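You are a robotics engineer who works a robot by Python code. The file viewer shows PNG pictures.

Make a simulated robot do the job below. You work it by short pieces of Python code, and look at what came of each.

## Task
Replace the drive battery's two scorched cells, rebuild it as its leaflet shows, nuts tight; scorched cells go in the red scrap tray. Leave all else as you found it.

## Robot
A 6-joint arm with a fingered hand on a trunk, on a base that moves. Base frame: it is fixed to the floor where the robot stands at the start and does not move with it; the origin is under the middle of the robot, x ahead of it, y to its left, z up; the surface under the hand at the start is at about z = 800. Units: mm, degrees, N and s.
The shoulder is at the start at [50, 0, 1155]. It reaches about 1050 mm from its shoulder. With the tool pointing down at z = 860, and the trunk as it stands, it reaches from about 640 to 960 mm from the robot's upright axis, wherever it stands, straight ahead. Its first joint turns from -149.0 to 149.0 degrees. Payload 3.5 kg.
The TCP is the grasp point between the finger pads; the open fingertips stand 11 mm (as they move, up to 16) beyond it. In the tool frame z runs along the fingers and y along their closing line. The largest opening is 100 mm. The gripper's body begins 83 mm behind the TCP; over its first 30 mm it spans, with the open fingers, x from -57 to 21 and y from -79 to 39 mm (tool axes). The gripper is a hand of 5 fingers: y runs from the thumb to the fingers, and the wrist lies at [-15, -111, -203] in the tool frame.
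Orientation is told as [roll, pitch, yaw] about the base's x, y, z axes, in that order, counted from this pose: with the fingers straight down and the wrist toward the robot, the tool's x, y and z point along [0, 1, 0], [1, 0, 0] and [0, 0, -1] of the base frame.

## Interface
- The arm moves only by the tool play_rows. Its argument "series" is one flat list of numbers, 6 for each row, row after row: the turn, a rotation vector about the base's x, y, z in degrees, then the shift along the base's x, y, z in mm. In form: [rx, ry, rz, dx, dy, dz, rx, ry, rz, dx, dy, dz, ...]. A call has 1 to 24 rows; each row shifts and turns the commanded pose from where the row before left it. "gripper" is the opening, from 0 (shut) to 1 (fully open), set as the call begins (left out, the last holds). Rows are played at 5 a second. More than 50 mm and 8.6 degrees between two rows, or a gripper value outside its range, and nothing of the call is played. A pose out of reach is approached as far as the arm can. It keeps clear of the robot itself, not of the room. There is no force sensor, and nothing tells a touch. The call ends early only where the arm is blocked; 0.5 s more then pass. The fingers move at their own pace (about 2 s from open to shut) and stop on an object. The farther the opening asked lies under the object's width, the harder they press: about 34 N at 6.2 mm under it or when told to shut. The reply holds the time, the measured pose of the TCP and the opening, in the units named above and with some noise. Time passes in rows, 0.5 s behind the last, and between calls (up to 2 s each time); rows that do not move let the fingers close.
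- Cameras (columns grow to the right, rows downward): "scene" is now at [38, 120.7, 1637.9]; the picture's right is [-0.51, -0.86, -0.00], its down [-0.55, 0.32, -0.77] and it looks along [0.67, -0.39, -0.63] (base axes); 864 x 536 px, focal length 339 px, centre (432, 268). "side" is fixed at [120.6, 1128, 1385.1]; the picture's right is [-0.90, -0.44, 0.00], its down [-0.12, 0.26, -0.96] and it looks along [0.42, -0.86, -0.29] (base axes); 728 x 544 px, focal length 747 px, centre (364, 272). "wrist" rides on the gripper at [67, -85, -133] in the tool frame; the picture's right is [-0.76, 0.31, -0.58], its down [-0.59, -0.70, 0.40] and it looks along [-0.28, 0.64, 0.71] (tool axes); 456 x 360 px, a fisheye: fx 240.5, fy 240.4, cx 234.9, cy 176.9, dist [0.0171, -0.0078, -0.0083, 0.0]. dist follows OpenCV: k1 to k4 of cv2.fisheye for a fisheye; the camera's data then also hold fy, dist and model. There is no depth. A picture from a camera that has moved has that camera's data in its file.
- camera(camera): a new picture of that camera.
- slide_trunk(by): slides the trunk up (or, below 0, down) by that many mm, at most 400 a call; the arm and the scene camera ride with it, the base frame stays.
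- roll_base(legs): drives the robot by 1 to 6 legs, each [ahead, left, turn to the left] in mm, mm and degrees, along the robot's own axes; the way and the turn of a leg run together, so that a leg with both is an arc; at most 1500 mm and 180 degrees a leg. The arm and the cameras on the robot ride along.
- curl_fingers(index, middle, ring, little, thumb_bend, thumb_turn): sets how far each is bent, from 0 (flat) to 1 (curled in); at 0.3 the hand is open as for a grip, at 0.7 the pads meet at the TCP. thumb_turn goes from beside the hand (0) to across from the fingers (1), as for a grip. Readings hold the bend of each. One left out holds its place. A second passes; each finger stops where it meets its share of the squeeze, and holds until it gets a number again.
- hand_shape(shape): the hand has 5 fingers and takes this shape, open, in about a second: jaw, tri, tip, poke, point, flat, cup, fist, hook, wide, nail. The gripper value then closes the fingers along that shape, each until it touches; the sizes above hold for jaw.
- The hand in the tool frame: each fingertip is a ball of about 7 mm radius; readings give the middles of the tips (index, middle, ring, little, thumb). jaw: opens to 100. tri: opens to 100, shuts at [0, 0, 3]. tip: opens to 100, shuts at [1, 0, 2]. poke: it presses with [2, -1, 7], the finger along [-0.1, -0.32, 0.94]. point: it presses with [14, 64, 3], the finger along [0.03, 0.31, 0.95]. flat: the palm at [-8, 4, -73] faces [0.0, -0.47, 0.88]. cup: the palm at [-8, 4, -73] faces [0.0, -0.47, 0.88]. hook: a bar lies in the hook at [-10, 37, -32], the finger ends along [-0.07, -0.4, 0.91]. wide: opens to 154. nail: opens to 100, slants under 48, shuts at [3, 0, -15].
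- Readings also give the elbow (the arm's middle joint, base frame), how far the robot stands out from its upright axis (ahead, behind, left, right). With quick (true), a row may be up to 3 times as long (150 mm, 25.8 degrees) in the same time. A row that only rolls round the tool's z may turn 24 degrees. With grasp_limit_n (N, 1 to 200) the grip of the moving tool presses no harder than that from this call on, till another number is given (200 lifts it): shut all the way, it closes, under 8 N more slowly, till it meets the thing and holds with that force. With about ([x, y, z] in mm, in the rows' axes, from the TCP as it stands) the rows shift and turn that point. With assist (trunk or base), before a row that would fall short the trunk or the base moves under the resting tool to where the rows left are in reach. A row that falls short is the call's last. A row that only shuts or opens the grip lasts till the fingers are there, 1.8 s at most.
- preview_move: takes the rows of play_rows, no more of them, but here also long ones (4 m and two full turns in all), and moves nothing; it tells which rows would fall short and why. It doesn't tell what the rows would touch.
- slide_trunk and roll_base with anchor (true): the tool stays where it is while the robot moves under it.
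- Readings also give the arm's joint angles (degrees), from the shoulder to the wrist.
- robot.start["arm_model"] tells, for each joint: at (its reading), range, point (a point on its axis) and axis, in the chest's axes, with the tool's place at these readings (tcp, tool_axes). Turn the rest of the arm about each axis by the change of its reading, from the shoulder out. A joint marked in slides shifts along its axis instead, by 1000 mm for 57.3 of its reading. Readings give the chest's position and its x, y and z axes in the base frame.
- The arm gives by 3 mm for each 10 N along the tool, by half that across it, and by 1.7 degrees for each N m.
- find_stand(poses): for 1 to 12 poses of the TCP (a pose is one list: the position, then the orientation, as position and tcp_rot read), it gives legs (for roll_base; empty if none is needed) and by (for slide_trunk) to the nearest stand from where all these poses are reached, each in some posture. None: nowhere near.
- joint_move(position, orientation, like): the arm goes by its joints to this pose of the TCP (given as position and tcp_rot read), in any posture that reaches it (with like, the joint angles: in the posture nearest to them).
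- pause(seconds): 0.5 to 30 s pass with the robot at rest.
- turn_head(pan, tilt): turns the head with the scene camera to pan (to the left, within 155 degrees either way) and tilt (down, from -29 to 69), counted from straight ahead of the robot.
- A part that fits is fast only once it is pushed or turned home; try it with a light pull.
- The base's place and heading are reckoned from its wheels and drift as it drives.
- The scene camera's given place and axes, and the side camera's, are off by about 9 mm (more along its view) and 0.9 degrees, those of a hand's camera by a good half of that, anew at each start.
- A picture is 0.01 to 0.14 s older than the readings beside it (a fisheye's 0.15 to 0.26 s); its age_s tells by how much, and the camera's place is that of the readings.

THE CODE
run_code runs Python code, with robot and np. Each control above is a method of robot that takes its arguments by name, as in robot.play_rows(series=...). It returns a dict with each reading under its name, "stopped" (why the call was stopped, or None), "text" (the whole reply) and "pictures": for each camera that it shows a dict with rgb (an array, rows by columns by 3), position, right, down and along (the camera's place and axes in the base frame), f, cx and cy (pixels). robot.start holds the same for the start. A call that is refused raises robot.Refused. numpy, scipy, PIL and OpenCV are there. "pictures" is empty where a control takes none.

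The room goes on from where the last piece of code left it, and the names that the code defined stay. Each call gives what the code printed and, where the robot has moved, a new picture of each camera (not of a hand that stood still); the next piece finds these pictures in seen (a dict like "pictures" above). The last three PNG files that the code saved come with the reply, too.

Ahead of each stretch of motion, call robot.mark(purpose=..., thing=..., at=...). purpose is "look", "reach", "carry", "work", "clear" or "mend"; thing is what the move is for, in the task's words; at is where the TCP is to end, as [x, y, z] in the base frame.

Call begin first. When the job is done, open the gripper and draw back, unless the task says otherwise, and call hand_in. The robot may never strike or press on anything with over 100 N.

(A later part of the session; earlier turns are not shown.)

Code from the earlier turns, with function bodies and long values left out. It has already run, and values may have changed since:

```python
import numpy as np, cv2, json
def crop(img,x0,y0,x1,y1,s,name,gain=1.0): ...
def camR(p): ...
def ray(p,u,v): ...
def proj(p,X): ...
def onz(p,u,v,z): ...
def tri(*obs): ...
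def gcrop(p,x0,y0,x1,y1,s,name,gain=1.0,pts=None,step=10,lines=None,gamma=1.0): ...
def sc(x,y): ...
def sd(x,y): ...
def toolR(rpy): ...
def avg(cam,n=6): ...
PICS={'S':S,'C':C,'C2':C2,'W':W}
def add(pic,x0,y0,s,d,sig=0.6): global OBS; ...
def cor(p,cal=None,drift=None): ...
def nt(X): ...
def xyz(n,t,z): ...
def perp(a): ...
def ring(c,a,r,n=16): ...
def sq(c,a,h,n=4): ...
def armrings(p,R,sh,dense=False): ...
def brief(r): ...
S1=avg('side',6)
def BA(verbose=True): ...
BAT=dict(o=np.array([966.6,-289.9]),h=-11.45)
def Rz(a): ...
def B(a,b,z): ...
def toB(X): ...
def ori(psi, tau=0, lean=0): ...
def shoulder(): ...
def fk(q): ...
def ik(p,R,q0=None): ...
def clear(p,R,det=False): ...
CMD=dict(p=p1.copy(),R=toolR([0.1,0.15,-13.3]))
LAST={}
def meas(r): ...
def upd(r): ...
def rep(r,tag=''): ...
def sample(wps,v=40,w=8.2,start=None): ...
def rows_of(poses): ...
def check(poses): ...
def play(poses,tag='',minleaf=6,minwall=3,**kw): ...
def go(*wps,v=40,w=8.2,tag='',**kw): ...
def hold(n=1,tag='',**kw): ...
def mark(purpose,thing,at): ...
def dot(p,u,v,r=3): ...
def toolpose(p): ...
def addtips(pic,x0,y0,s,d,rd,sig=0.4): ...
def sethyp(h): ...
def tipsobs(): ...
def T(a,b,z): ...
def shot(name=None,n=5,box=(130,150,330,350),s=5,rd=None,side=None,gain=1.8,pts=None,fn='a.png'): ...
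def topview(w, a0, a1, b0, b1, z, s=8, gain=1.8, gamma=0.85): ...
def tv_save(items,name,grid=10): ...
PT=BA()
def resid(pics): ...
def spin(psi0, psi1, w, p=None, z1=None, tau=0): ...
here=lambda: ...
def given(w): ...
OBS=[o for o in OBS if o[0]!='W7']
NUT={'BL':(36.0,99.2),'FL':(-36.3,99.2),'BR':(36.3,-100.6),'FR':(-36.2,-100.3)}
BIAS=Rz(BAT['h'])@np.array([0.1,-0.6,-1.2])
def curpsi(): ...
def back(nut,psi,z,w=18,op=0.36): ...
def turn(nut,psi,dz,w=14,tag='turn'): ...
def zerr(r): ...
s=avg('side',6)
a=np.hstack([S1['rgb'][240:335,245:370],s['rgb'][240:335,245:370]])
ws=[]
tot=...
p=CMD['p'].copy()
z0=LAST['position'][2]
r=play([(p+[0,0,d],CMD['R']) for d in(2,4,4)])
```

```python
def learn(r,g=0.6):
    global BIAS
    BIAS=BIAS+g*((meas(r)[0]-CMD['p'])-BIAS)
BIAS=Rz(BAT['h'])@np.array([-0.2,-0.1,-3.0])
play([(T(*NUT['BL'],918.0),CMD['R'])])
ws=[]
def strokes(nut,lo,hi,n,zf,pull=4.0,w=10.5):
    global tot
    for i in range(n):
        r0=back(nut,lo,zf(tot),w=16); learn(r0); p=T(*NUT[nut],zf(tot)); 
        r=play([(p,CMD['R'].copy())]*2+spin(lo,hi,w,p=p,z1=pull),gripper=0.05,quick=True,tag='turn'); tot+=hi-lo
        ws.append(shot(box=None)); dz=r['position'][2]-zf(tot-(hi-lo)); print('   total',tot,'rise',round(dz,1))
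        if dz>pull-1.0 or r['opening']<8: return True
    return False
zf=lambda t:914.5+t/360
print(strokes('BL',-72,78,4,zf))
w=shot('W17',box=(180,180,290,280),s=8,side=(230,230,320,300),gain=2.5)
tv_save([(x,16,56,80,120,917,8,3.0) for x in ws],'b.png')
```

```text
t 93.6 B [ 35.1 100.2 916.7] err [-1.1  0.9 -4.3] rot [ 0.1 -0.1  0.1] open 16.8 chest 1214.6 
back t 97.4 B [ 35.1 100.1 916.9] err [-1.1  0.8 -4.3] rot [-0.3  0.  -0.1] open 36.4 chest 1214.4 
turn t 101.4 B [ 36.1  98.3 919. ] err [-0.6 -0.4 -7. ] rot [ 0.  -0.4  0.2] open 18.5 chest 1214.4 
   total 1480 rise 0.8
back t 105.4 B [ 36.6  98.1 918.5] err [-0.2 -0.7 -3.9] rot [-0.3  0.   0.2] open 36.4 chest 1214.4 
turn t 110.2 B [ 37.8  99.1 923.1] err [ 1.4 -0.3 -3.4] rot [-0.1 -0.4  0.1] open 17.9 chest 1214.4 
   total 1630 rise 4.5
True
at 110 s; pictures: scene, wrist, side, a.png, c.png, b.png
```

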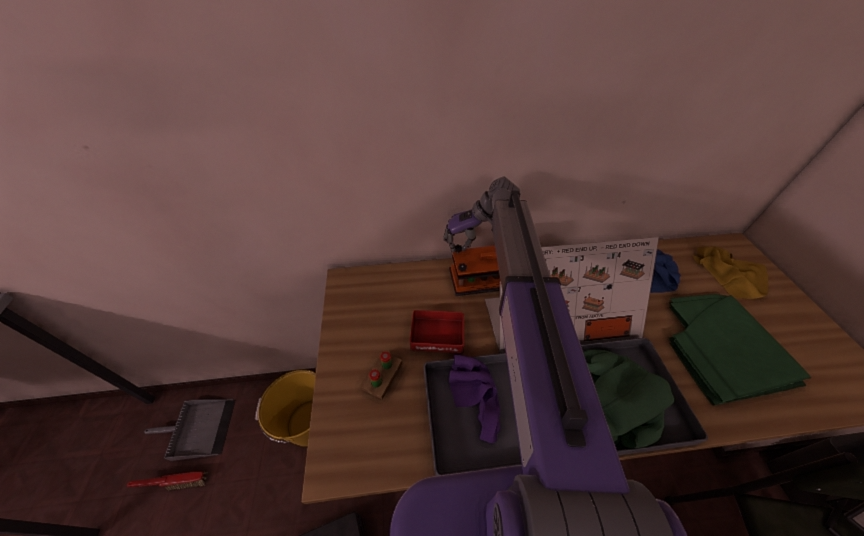

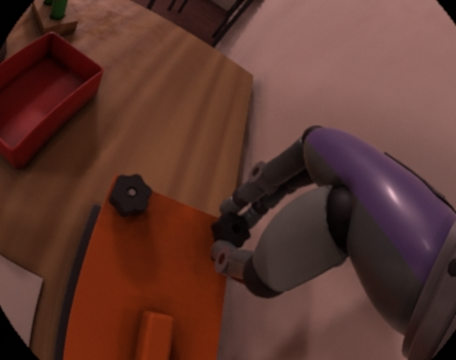

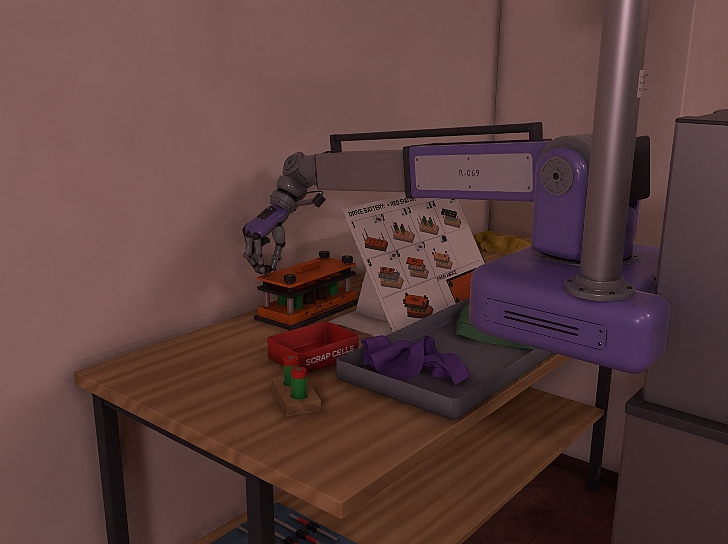

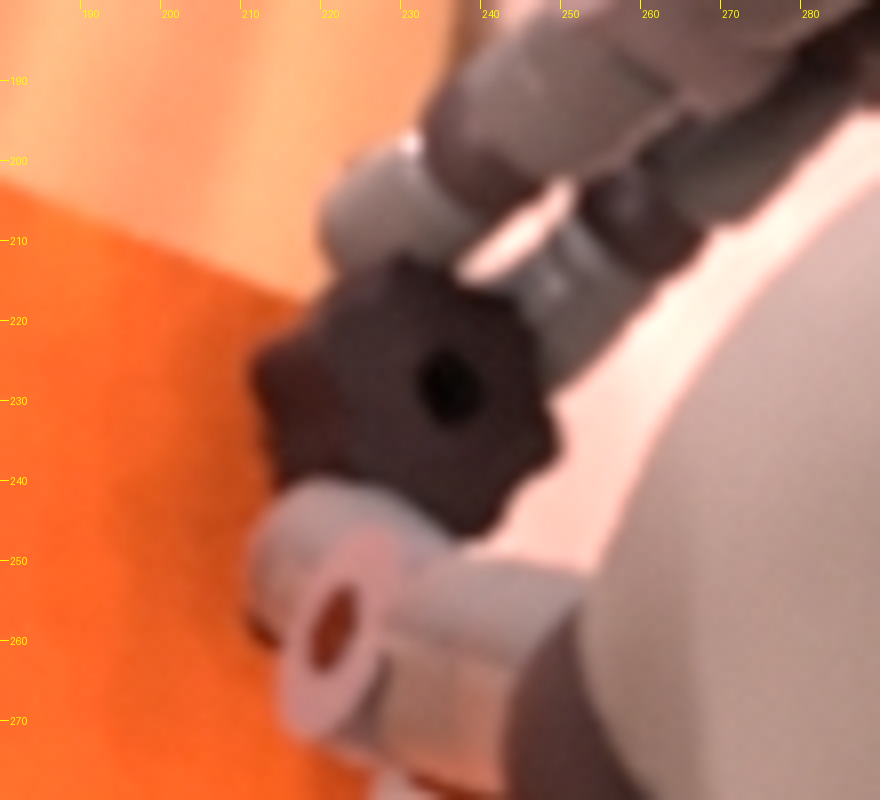

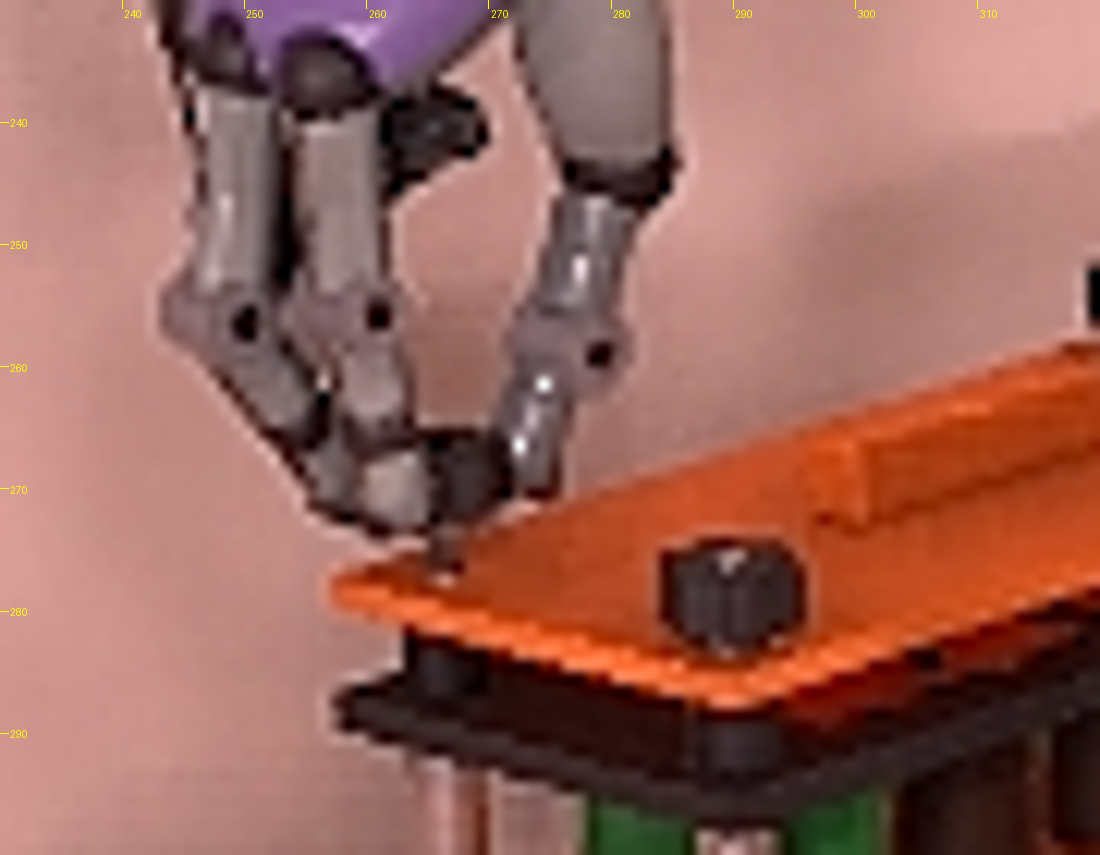

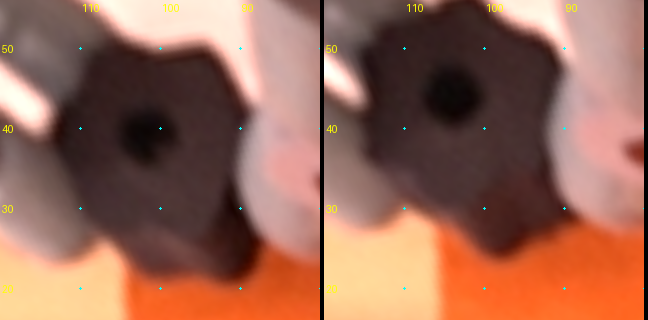

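```python
SPOT={'BL':(48,200),'FL':(6,200),'BR':(-36,200),'FR':(-78,200)}
mark('carry','back left nut',B(*SPOT['BL'],813.5))
BIAS=Rz(BAT['h'])@np.array([0.3,0.0,-3.6])
p=CMD['p'].copy()
wp=[(p+[0,0,18],ori(78),7),(T(38,115,955),ori(55)),(T(46,195,925),ori(-45)),(T(*SPOT['BL'],830),ori(-65),25)]
ps=sample(wp,w=12); print(check(ps))
r=play(ps+[ps[-1]],quick=True); learn(r); print(r['fingertips'])
w=shot('W18',box=(100,130,400,360),s=3.5,side=(190,230,330,350),gain=2.0)
```

```text
{'n': 18, 'leaf': 44, 'wall': 14, 'table': 56, 'ext': (8.4, 14.8), 'q4': 38, 'q5': (-85, -47), 'q6': 93}
 t 114.1 B [ 47.2 198.7 831.2] err [-0.5 -1.3 -2.4] rot [-0.1 -0.   0. ] open 17.7 chest 1214.4 
[[9.3, 13.8, 3.9], [-8.9, 13.7, 4.5], [-22.9, -19.3, -55.2], [-31.4, -16.6, -61.7], [-0.2, -18.0, 3.2]]
at 114 s; pictures: scene, wrist, side, a.png, c.png
```

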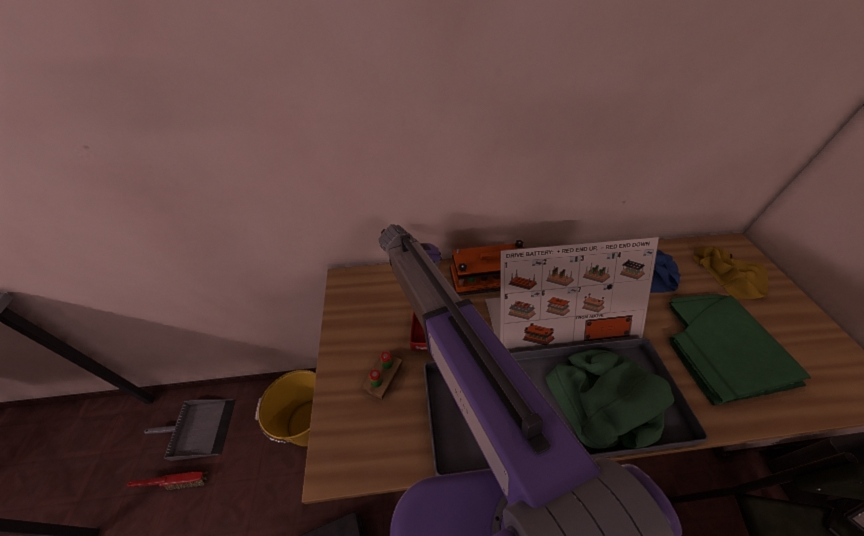

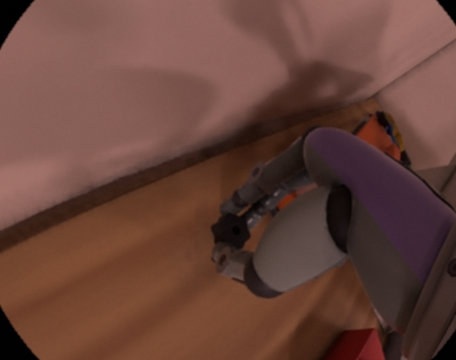

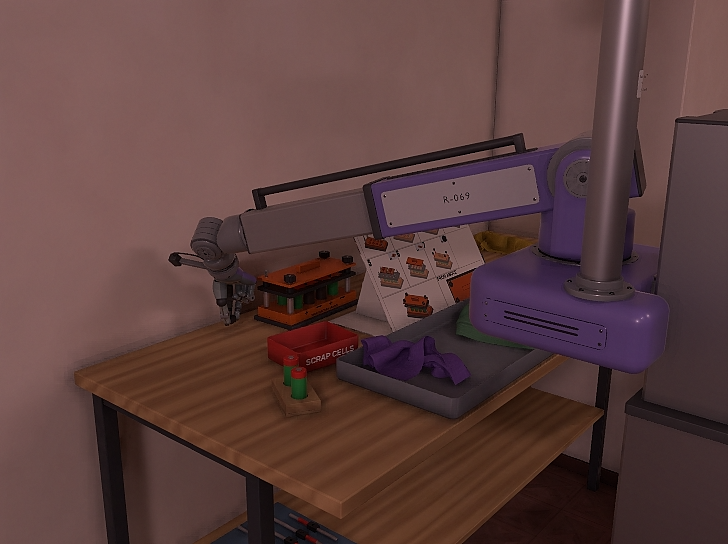

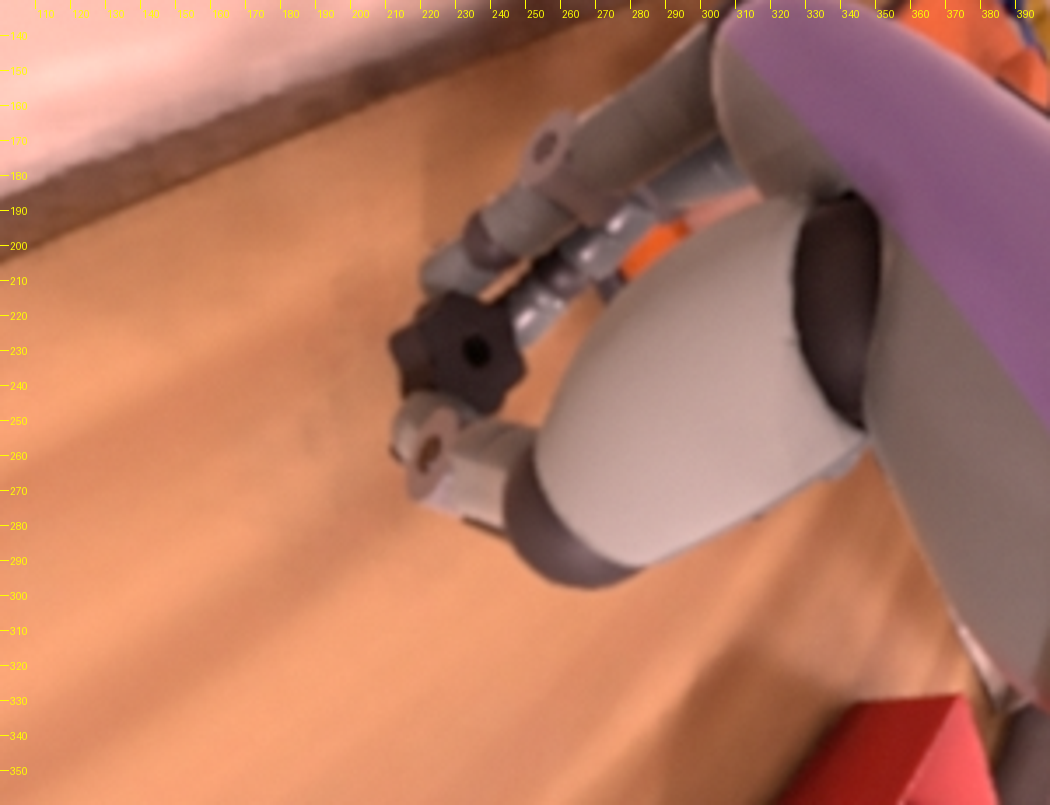

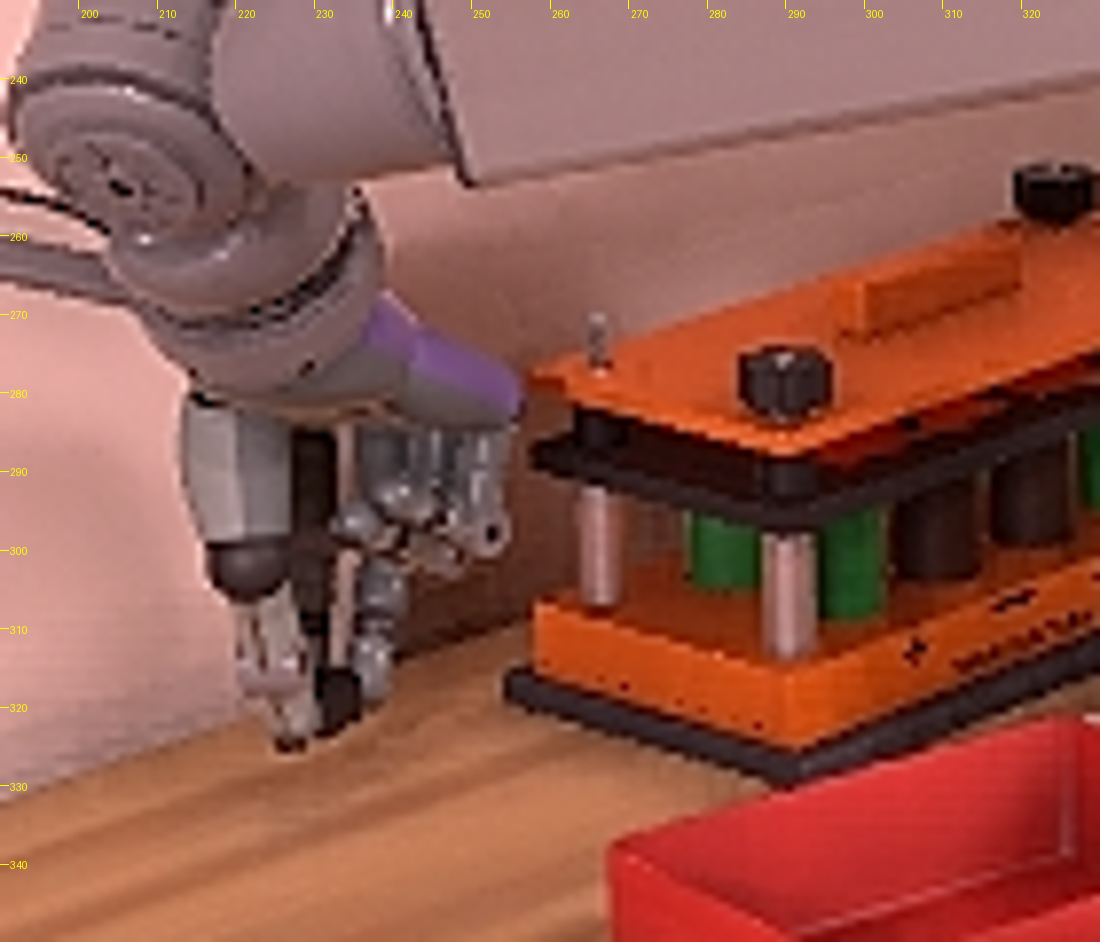

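```python
r=go((T(*SPOT['BL'],818),ori(-65),10),(T(*SPOT['BL'],812.3),ori(-65),4)); 
mark('clear','back left nut',B(*SPOT['BL'],850))
r=hold(1,gripper=0.38)
r=hold(1)
w=shot('W19',box=(150,150,330,330),s=5,side=(190,270,300,350),gain=2.0)
```

```text
t 115.0 B [ 47.2 200.1 813.8] err [-1.  -0.7 -1.4] rot [-0.1 -0.   0.3] open 17.8 chest 1214.5 
 t 116.7 B [ 48.  200.9 811.5] err [-0.2  0.  -3.7] rot [0.  0.  0.3] open 39.2 chest 1214.4 
 t 117.1 B [ 48.  200.9 811.5] err [-0.2  0.  -3.7] rot [0.  0.  0.3] open 39.2 chest 1214.4
at 117 s; pictures: scene, wrist, side, a.png, c.png
```

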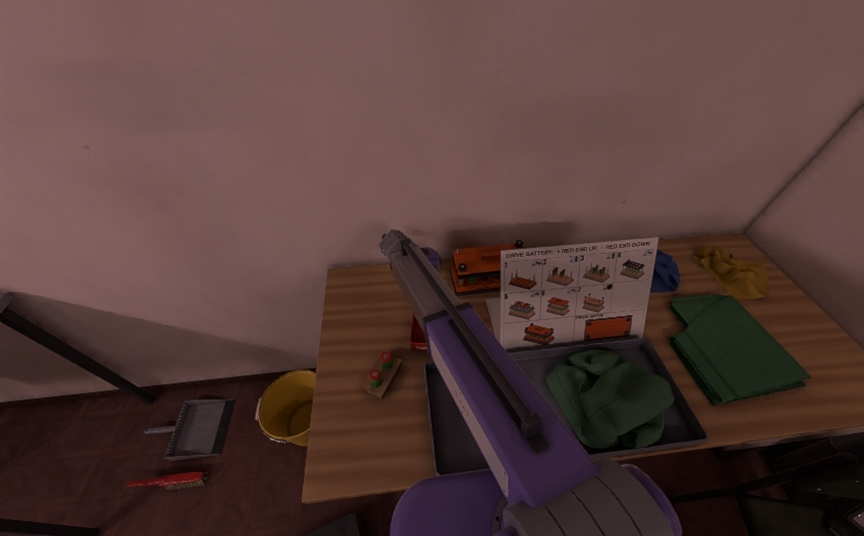

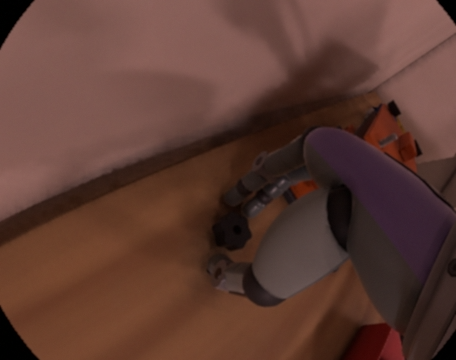

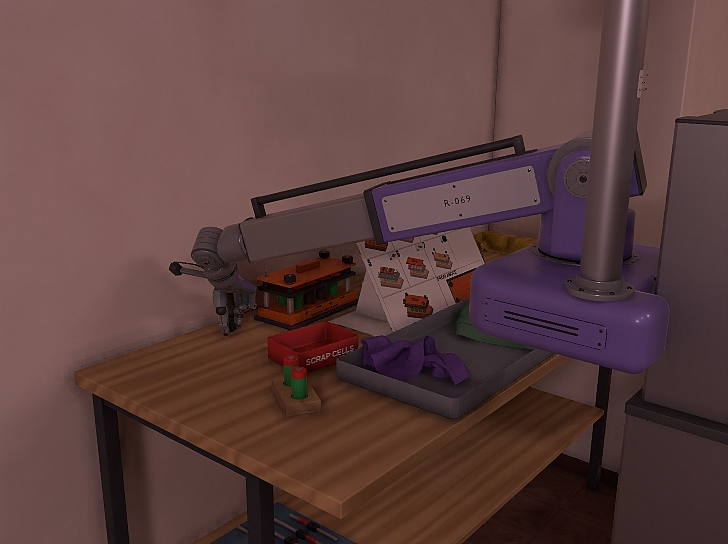

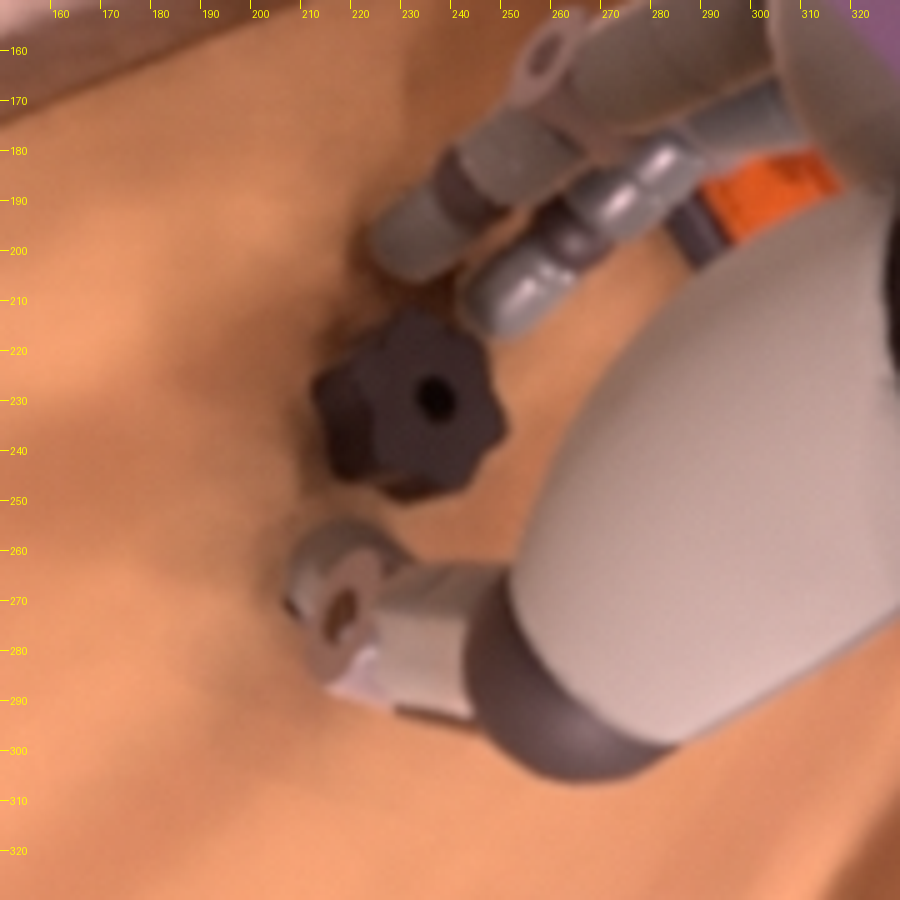

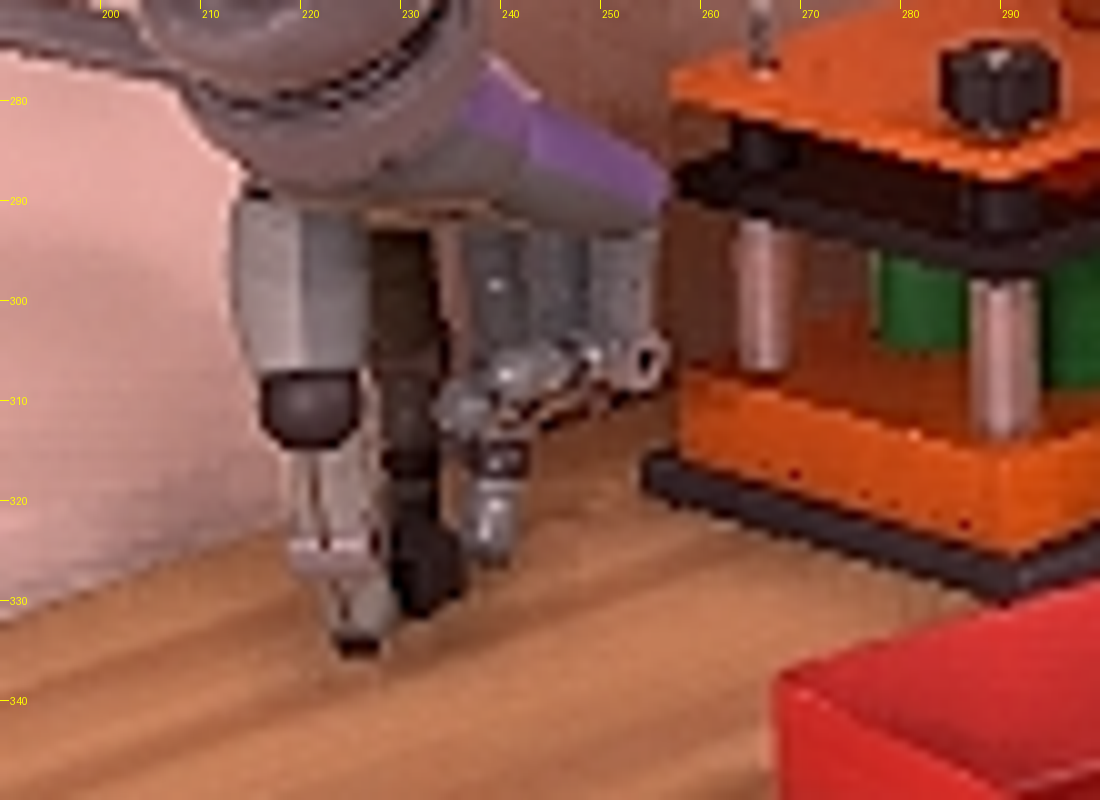

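```python
learn(r)
PLACED={'BL':(toB(meas(r)[0]),-65)}
mark('reach','front left nut',B(*NUT['FL'],914.5))
wp=[(T(46,200,850),ori(-65),25),(T(10,185,935),ori(-80)),(T(-36,105,945),ori(-128)),(T(*NUT['FL'],930),ori(-135),15)]
ps=sample(wp,w=12); print(check(ps))
r=play(ps+[ps[-1]],quick=True); learn(r)
w=shot('W20',box=(150,150,330,330),s=5,gain=2.0,pts=[PT['nutFL'],PT['nutBL']])
tv_save([(w,-56,-16,80,120,917.5,10,2.5)],'b.png')
```

```text
{'n': 10, 'leaf': 83, 'wall': 27, 'table': 50, 'ext': (12.4, 14.4), 'q4': 39, 'q5': (-112, -72), 'q6': 136}
 t 119.4 B [-35.7  99.1 931.1] err [ 0.4 -0.4 -2.3] rot [-0.1 -0.1  0.1] open 39.2 chest 1214.4
at 119 s; pictures: scene, wrist, side, a.png, b.png
```

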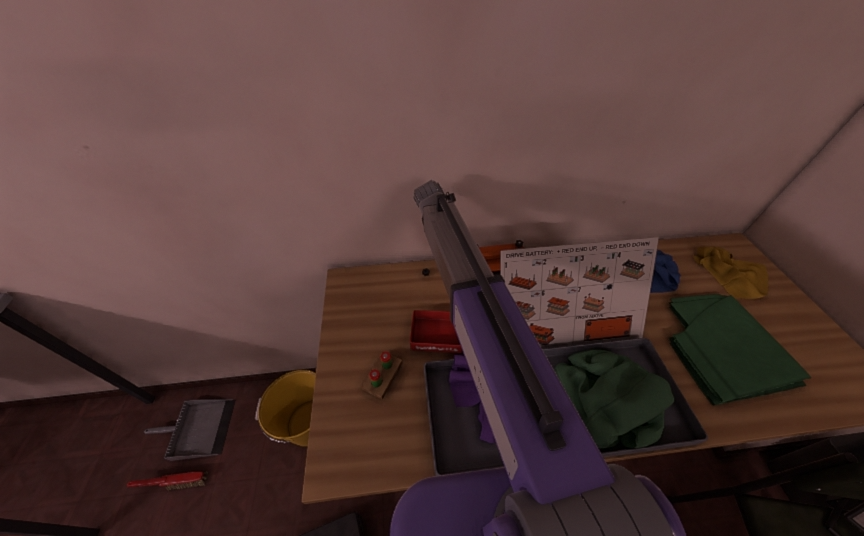

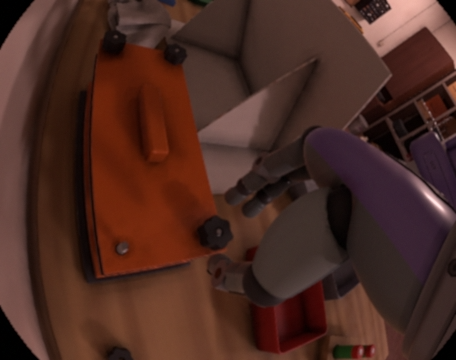

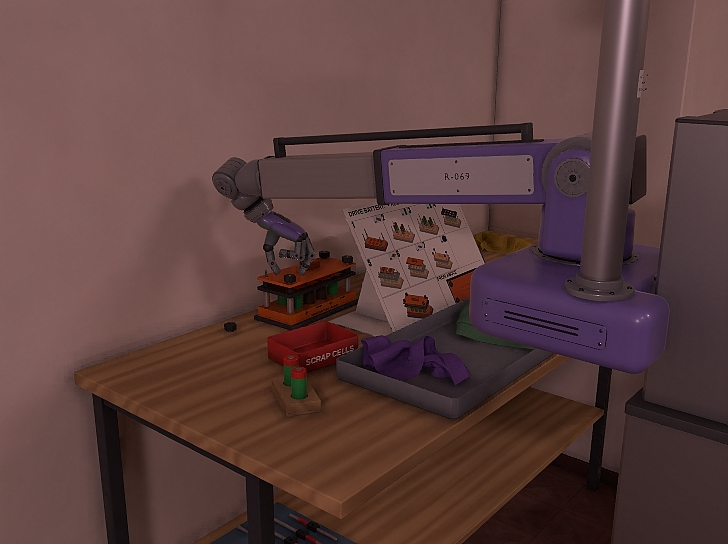

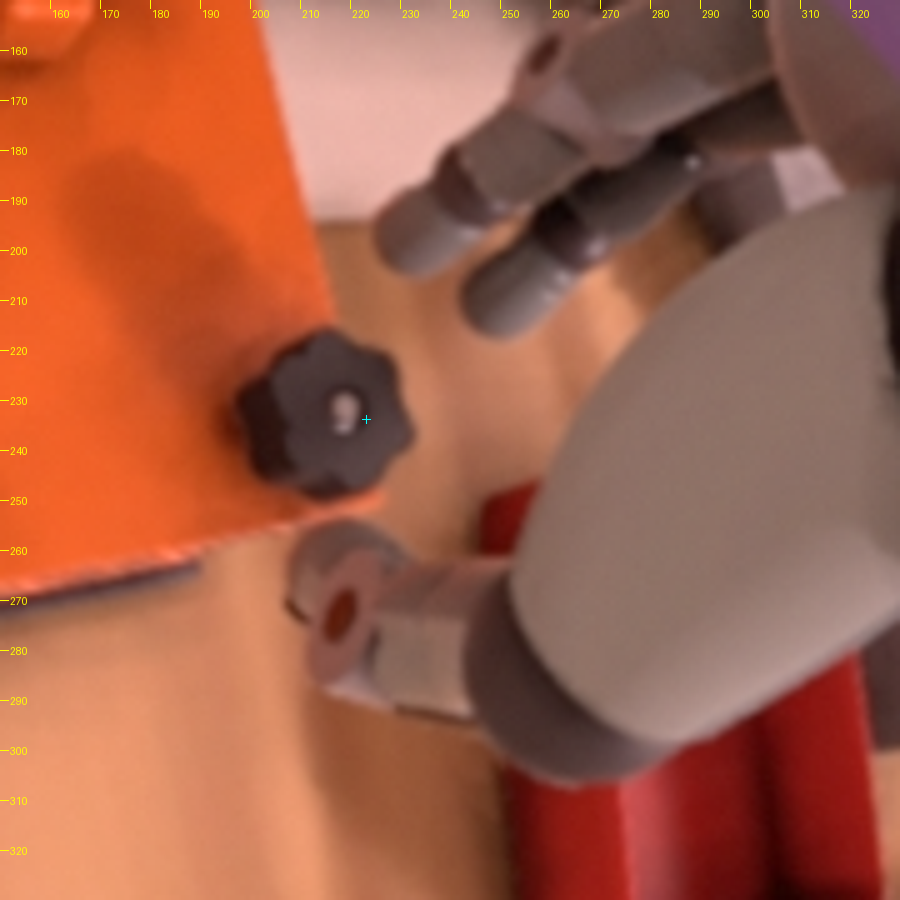

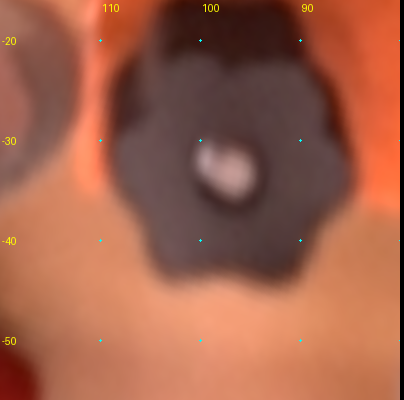

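```python
def settle(s=0.5,tag='settle'):
    r=robot.pause(seconds=s); rep(r,tag); return r
r=settle(); learn(r)
w=shot('W20',box=(70,20,270,290),s=4.5,gain=2.0,pts=[PT[k] for k in('nutFL','nutBL','nutBR','nutFR','hBL','hFL','hBR','hFR','lidFL')])
tv_save([(w,-56,-16,80,120,917.5,10,2.5),(given(w),-56,-16,80,120,917.5,10,2.5),(w,16,56,80,120,917.5,10,2.5)],'b.png')
```

```text
settle t 119.9 B [-35.9  98.8 931.3] err [ 0.2 -0.7 -2.1] rot [-0.1  0.1  0.1] open 39.2 chest 1214.4
at 120 s; pictures: scene, wrist, side, a.png, b.png
```

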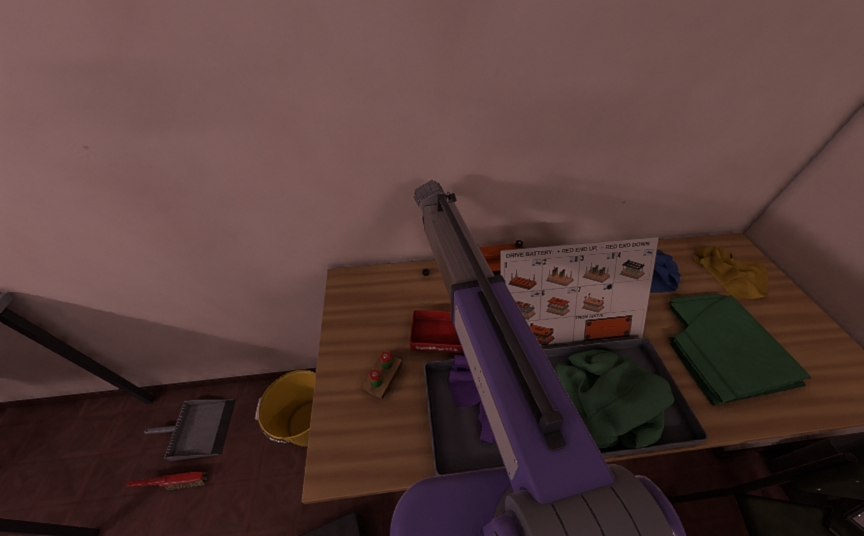

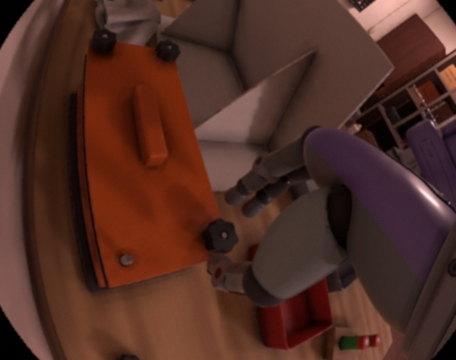

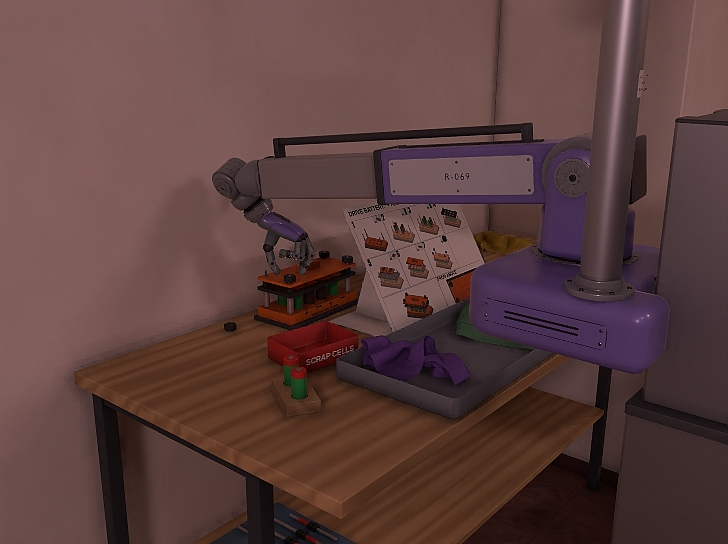

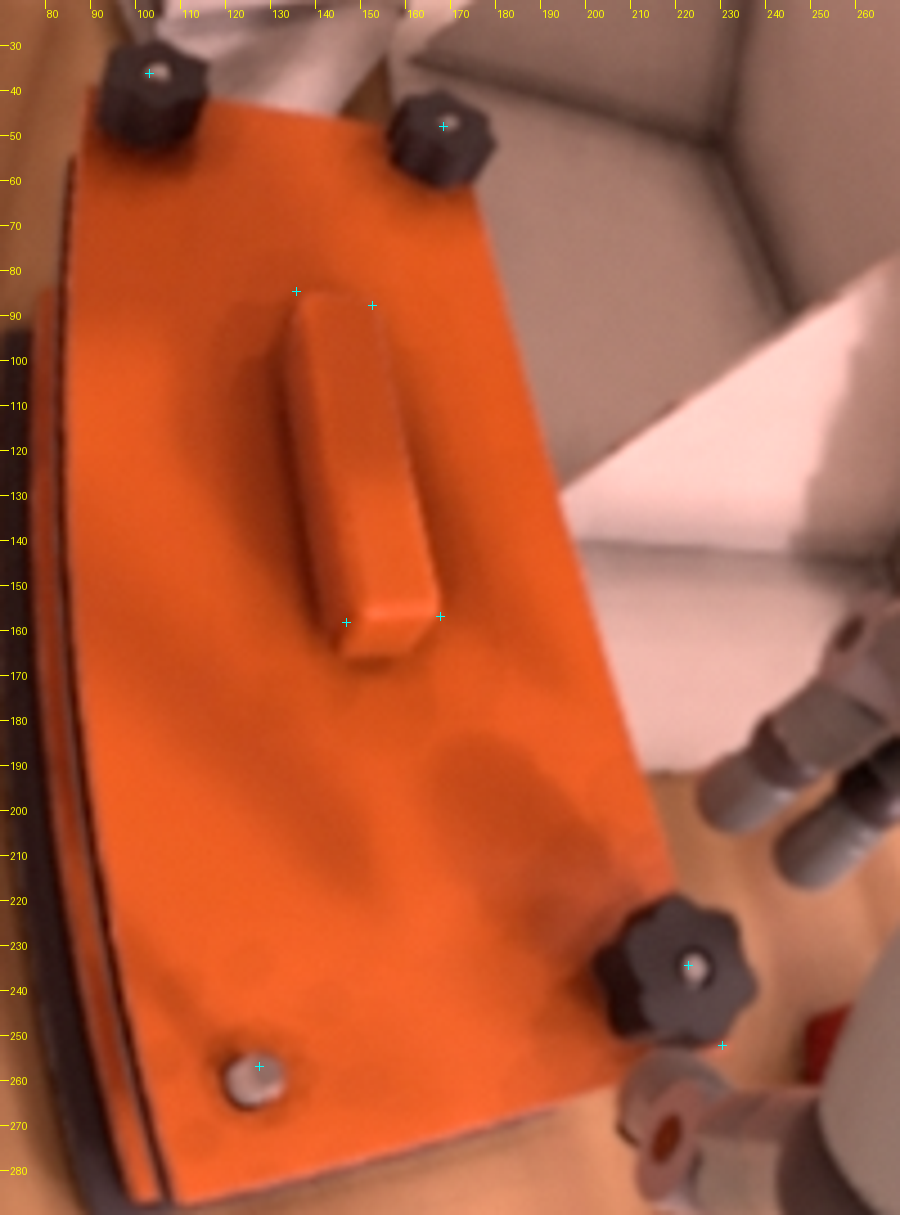

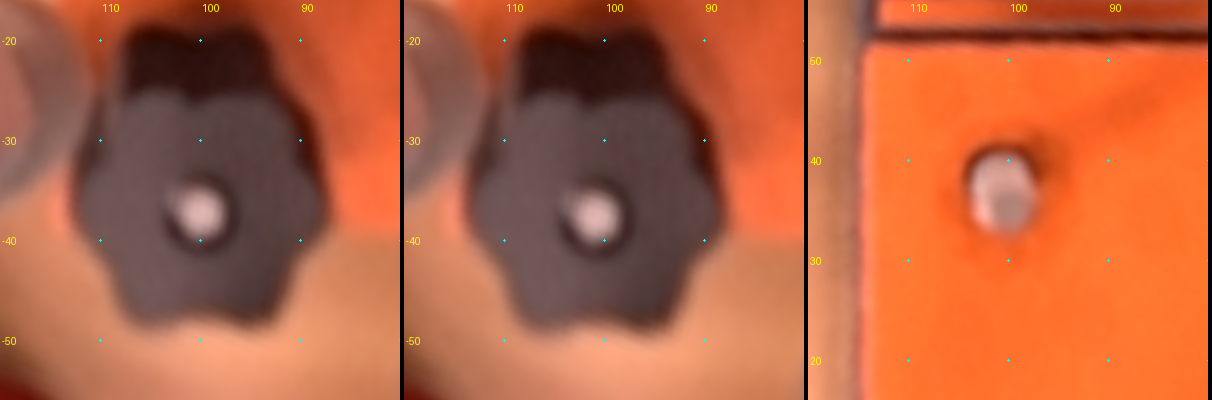

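```python
add('W20',70,20,4.5,dict(nutFL=(694,968),nutBL=(258,1079)),0.4)
add('W20',70,20,4.5,dict(nutBR=(158,71),nutFR=(450,122)),0.6)
OBS=[o for o in OBS if not(o[0]=='W6' and o[1][0]=='h')]
PT=BA()
for k in ['nutBL','nutFL','nutBR','nutFR','lidFL','baseFL','hBL','hFL','hBR','hFR','leafTL','leafTR','foot','tabBL']: print(k,toB(PT[k]))
resid(('W2','W3','W4','W5','W6','W20'))
```

```text
rms 0.8238132658808716 [('C', 'trayFR', array([-0.8, -2.9])), ('C', 'tabFL', array([0.8, 3.7])), ('C2', 'trayFL', array([0.9, 2. ])), ('W1', 'g11', array([-0.6, -3.5])), ('W1', 'hFR', array([ 0.4, -2.2])), ('W2', 'nutFL', array([0.2, 2.4])), ('W3', 'nutBL', array([-2.4,  2.9])), ('W3', 'W3f4', array([-0.5,  3.3])), ('W4', 'nutBL', array([-2.9, -1. ])), ('W6', 'nutBL', array([2.9, 0.2])), ('W20', 'nutBL', array([ 0.8, -3.9]))]
{'side': array([ 0.01,  0.23,  0.48, -4.03, -2.42, -8.64]), 'scene': array([ 0.69,  0.  , -0.39, -0.07,  1.13,  5.72]), 'wrist': array([-0.4 ,  0.09,  0.2 ,  1.3 , -2.7 ,  3.01])} {0: array([-0.07, -0.18, -0.07])}
nutBL [ 36.2  99.4 917.5]
nutFL [-36.4  99.5 917.6]
nutBR [ 35.3 -99.6 918.5]
nutFR [-36.5 -98.4 918.4]
lidFL [-49.7 114.5 901.3]
baseFL [-57.9 119.2 809.4]
hBL [  6.9  35.  918.7]
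hFL [ -9.1  35.4 917.8]
hBR [  7.4 -34.9 917.8]
hFR [ -8.7 -34.  917.4]
leafTL [-126.    29.9 1065.6]
leafTR [-139.4 -390.  1064.8]
foot [-85.1  29.5 802.8]
tabBL [123.5 530.1 799.3]
W2 nutBL [-0.1  0.2]; W2 nutFL [0.1 0.6]; W2 nutBR [-0.   0.2]; W2 nutFR [0.1 0.1]; W2 foot [0.1 0.2]; W2 lidFL [-0.1  0.3]; W2 baseFL [ 0.4 -0.1]; W2 hBL [-0.  0.]; W2 hFL [ 0.  -0.1]; W2 hBR [-0.   0.1]; W2 hFR [-0.  0.]; W3 nutBL [-0.7  0.9]; W3 nutFL [-0.3  0. ]; W3 lidFL [ 0.1 -0.7]; W3 baseFL [0.  0.7]; W3 W3f0 [ 0.2 -1.4]; W3 W3f1 [-0.5 -1.7]; W3 W3f4 [-0.5  3.3]; W4 nutBL [-1.2 -0.4]; W4 nutFL [-0.7 -0.4]; W5 nutBL [ 0.3 -0. ]; W5 nutFL [0.5 0.5]; W6 nutBL [1.1 0.1]; W6 nutFL [ 0.3 -0.7]; W20 nutFL [-0.6 -0.2]; W20 nutBL [ 0.3 -1.6]; W20 nutBR [-0.5  0. ]; W20 nutFR [-0.2  0.5];
at 120 s; pictures: none, as the robot has not moved
```

```python
NUT={'BL':(36.2,99.5),'FL':(-36.4,99.6),'BR':(35.9,-100.0),'FR':(-36.3,-99.6)}
def nutangle(w,nut,z=917.5,c=None):
    # centre and six-fold phase of the knob's top face, from the lobes on the far side
    a,b=c or NUT[nut]; s=10; im=topview(w,a-20,a+20,b-20,b+20,z,s,1.0,1.0).astype(float); return im
mark('reach','front left nut',B(*NUT['FL'],914.5))
r=go((T(*NUT['FL'],914.5),ori(-135),10)); learn(r)
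mark('work','front left nut',B(*NUT['FL'],914.5))
p=T(*NUT['FL'],914.5)
r=play([(p,ori(-135))]*3+spin(-135,-90,7.5,p=p),gripper=0.05,grasp_limit_n=30); print(r['fingertips'])
r=play(here()+spin(-90,-105,8),gripper=0.36); print(r['fingertips'])
r=settle(); print(r['fingertips'])
w=shot('W21',box=(150,150,330,330),s=5,gain=2.0,side=(240,220,340,310))
tv_save([(PICS['W20'],-56,-16,80,120,917.5,10,2.5),(w,-56,-16,80,120,917.5,10,2.5)],'b.png')
```

```text
t 121.0 B [-35.6  98.9 914.5] err [ 1.  -1.3 -2.3] rot [-0.1  0.1  0.1] open 39.2 chest 1214.4 
 t 123.9 B [-38.4 100.5 914. ] err [-1.3 -0.1 -2.8] rot [-0.4  0.3  0.3] open 12.8 chest 1214.4 
[[6.3, 17.0, 3.4], [-11.4, 11.2, 2.7], [-23.2, -18.9, -54.7], [-32.1, -17.3, -63.5], [-4.0, -15.1, 1.3]]
 t 126.0 B [-38.  100.4 913.3] err [-0.9 -0.2 -3.5] rot [-0.4  0.   0.2] open 37.1 chest 1214.4 
[[9.5, 25.6, 4.4], [-8.9, 25.4, 4.9], [-24.0, -16.7, -40.8], [-32.6, -16.2, -48.6], [-0.8, -25.9, 1.9]]
settle t 126.5 B [-38.2 100.4 913.4] err [-1.1 -0.2 -3.4] rot [-0.4  0.1  0.3] open 37.1 chest 1214.4 
[[9.5, 25.6, 4.4], [-8.9, 25.4, 4.9], [-24.0, -16.7, -40.8], [-32.6, -16.2, -48.6], [-0.8, -25.9, 1.9]]
at 127 s; pictures: scene, wrist, side, a.png, c.png, b.png
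```

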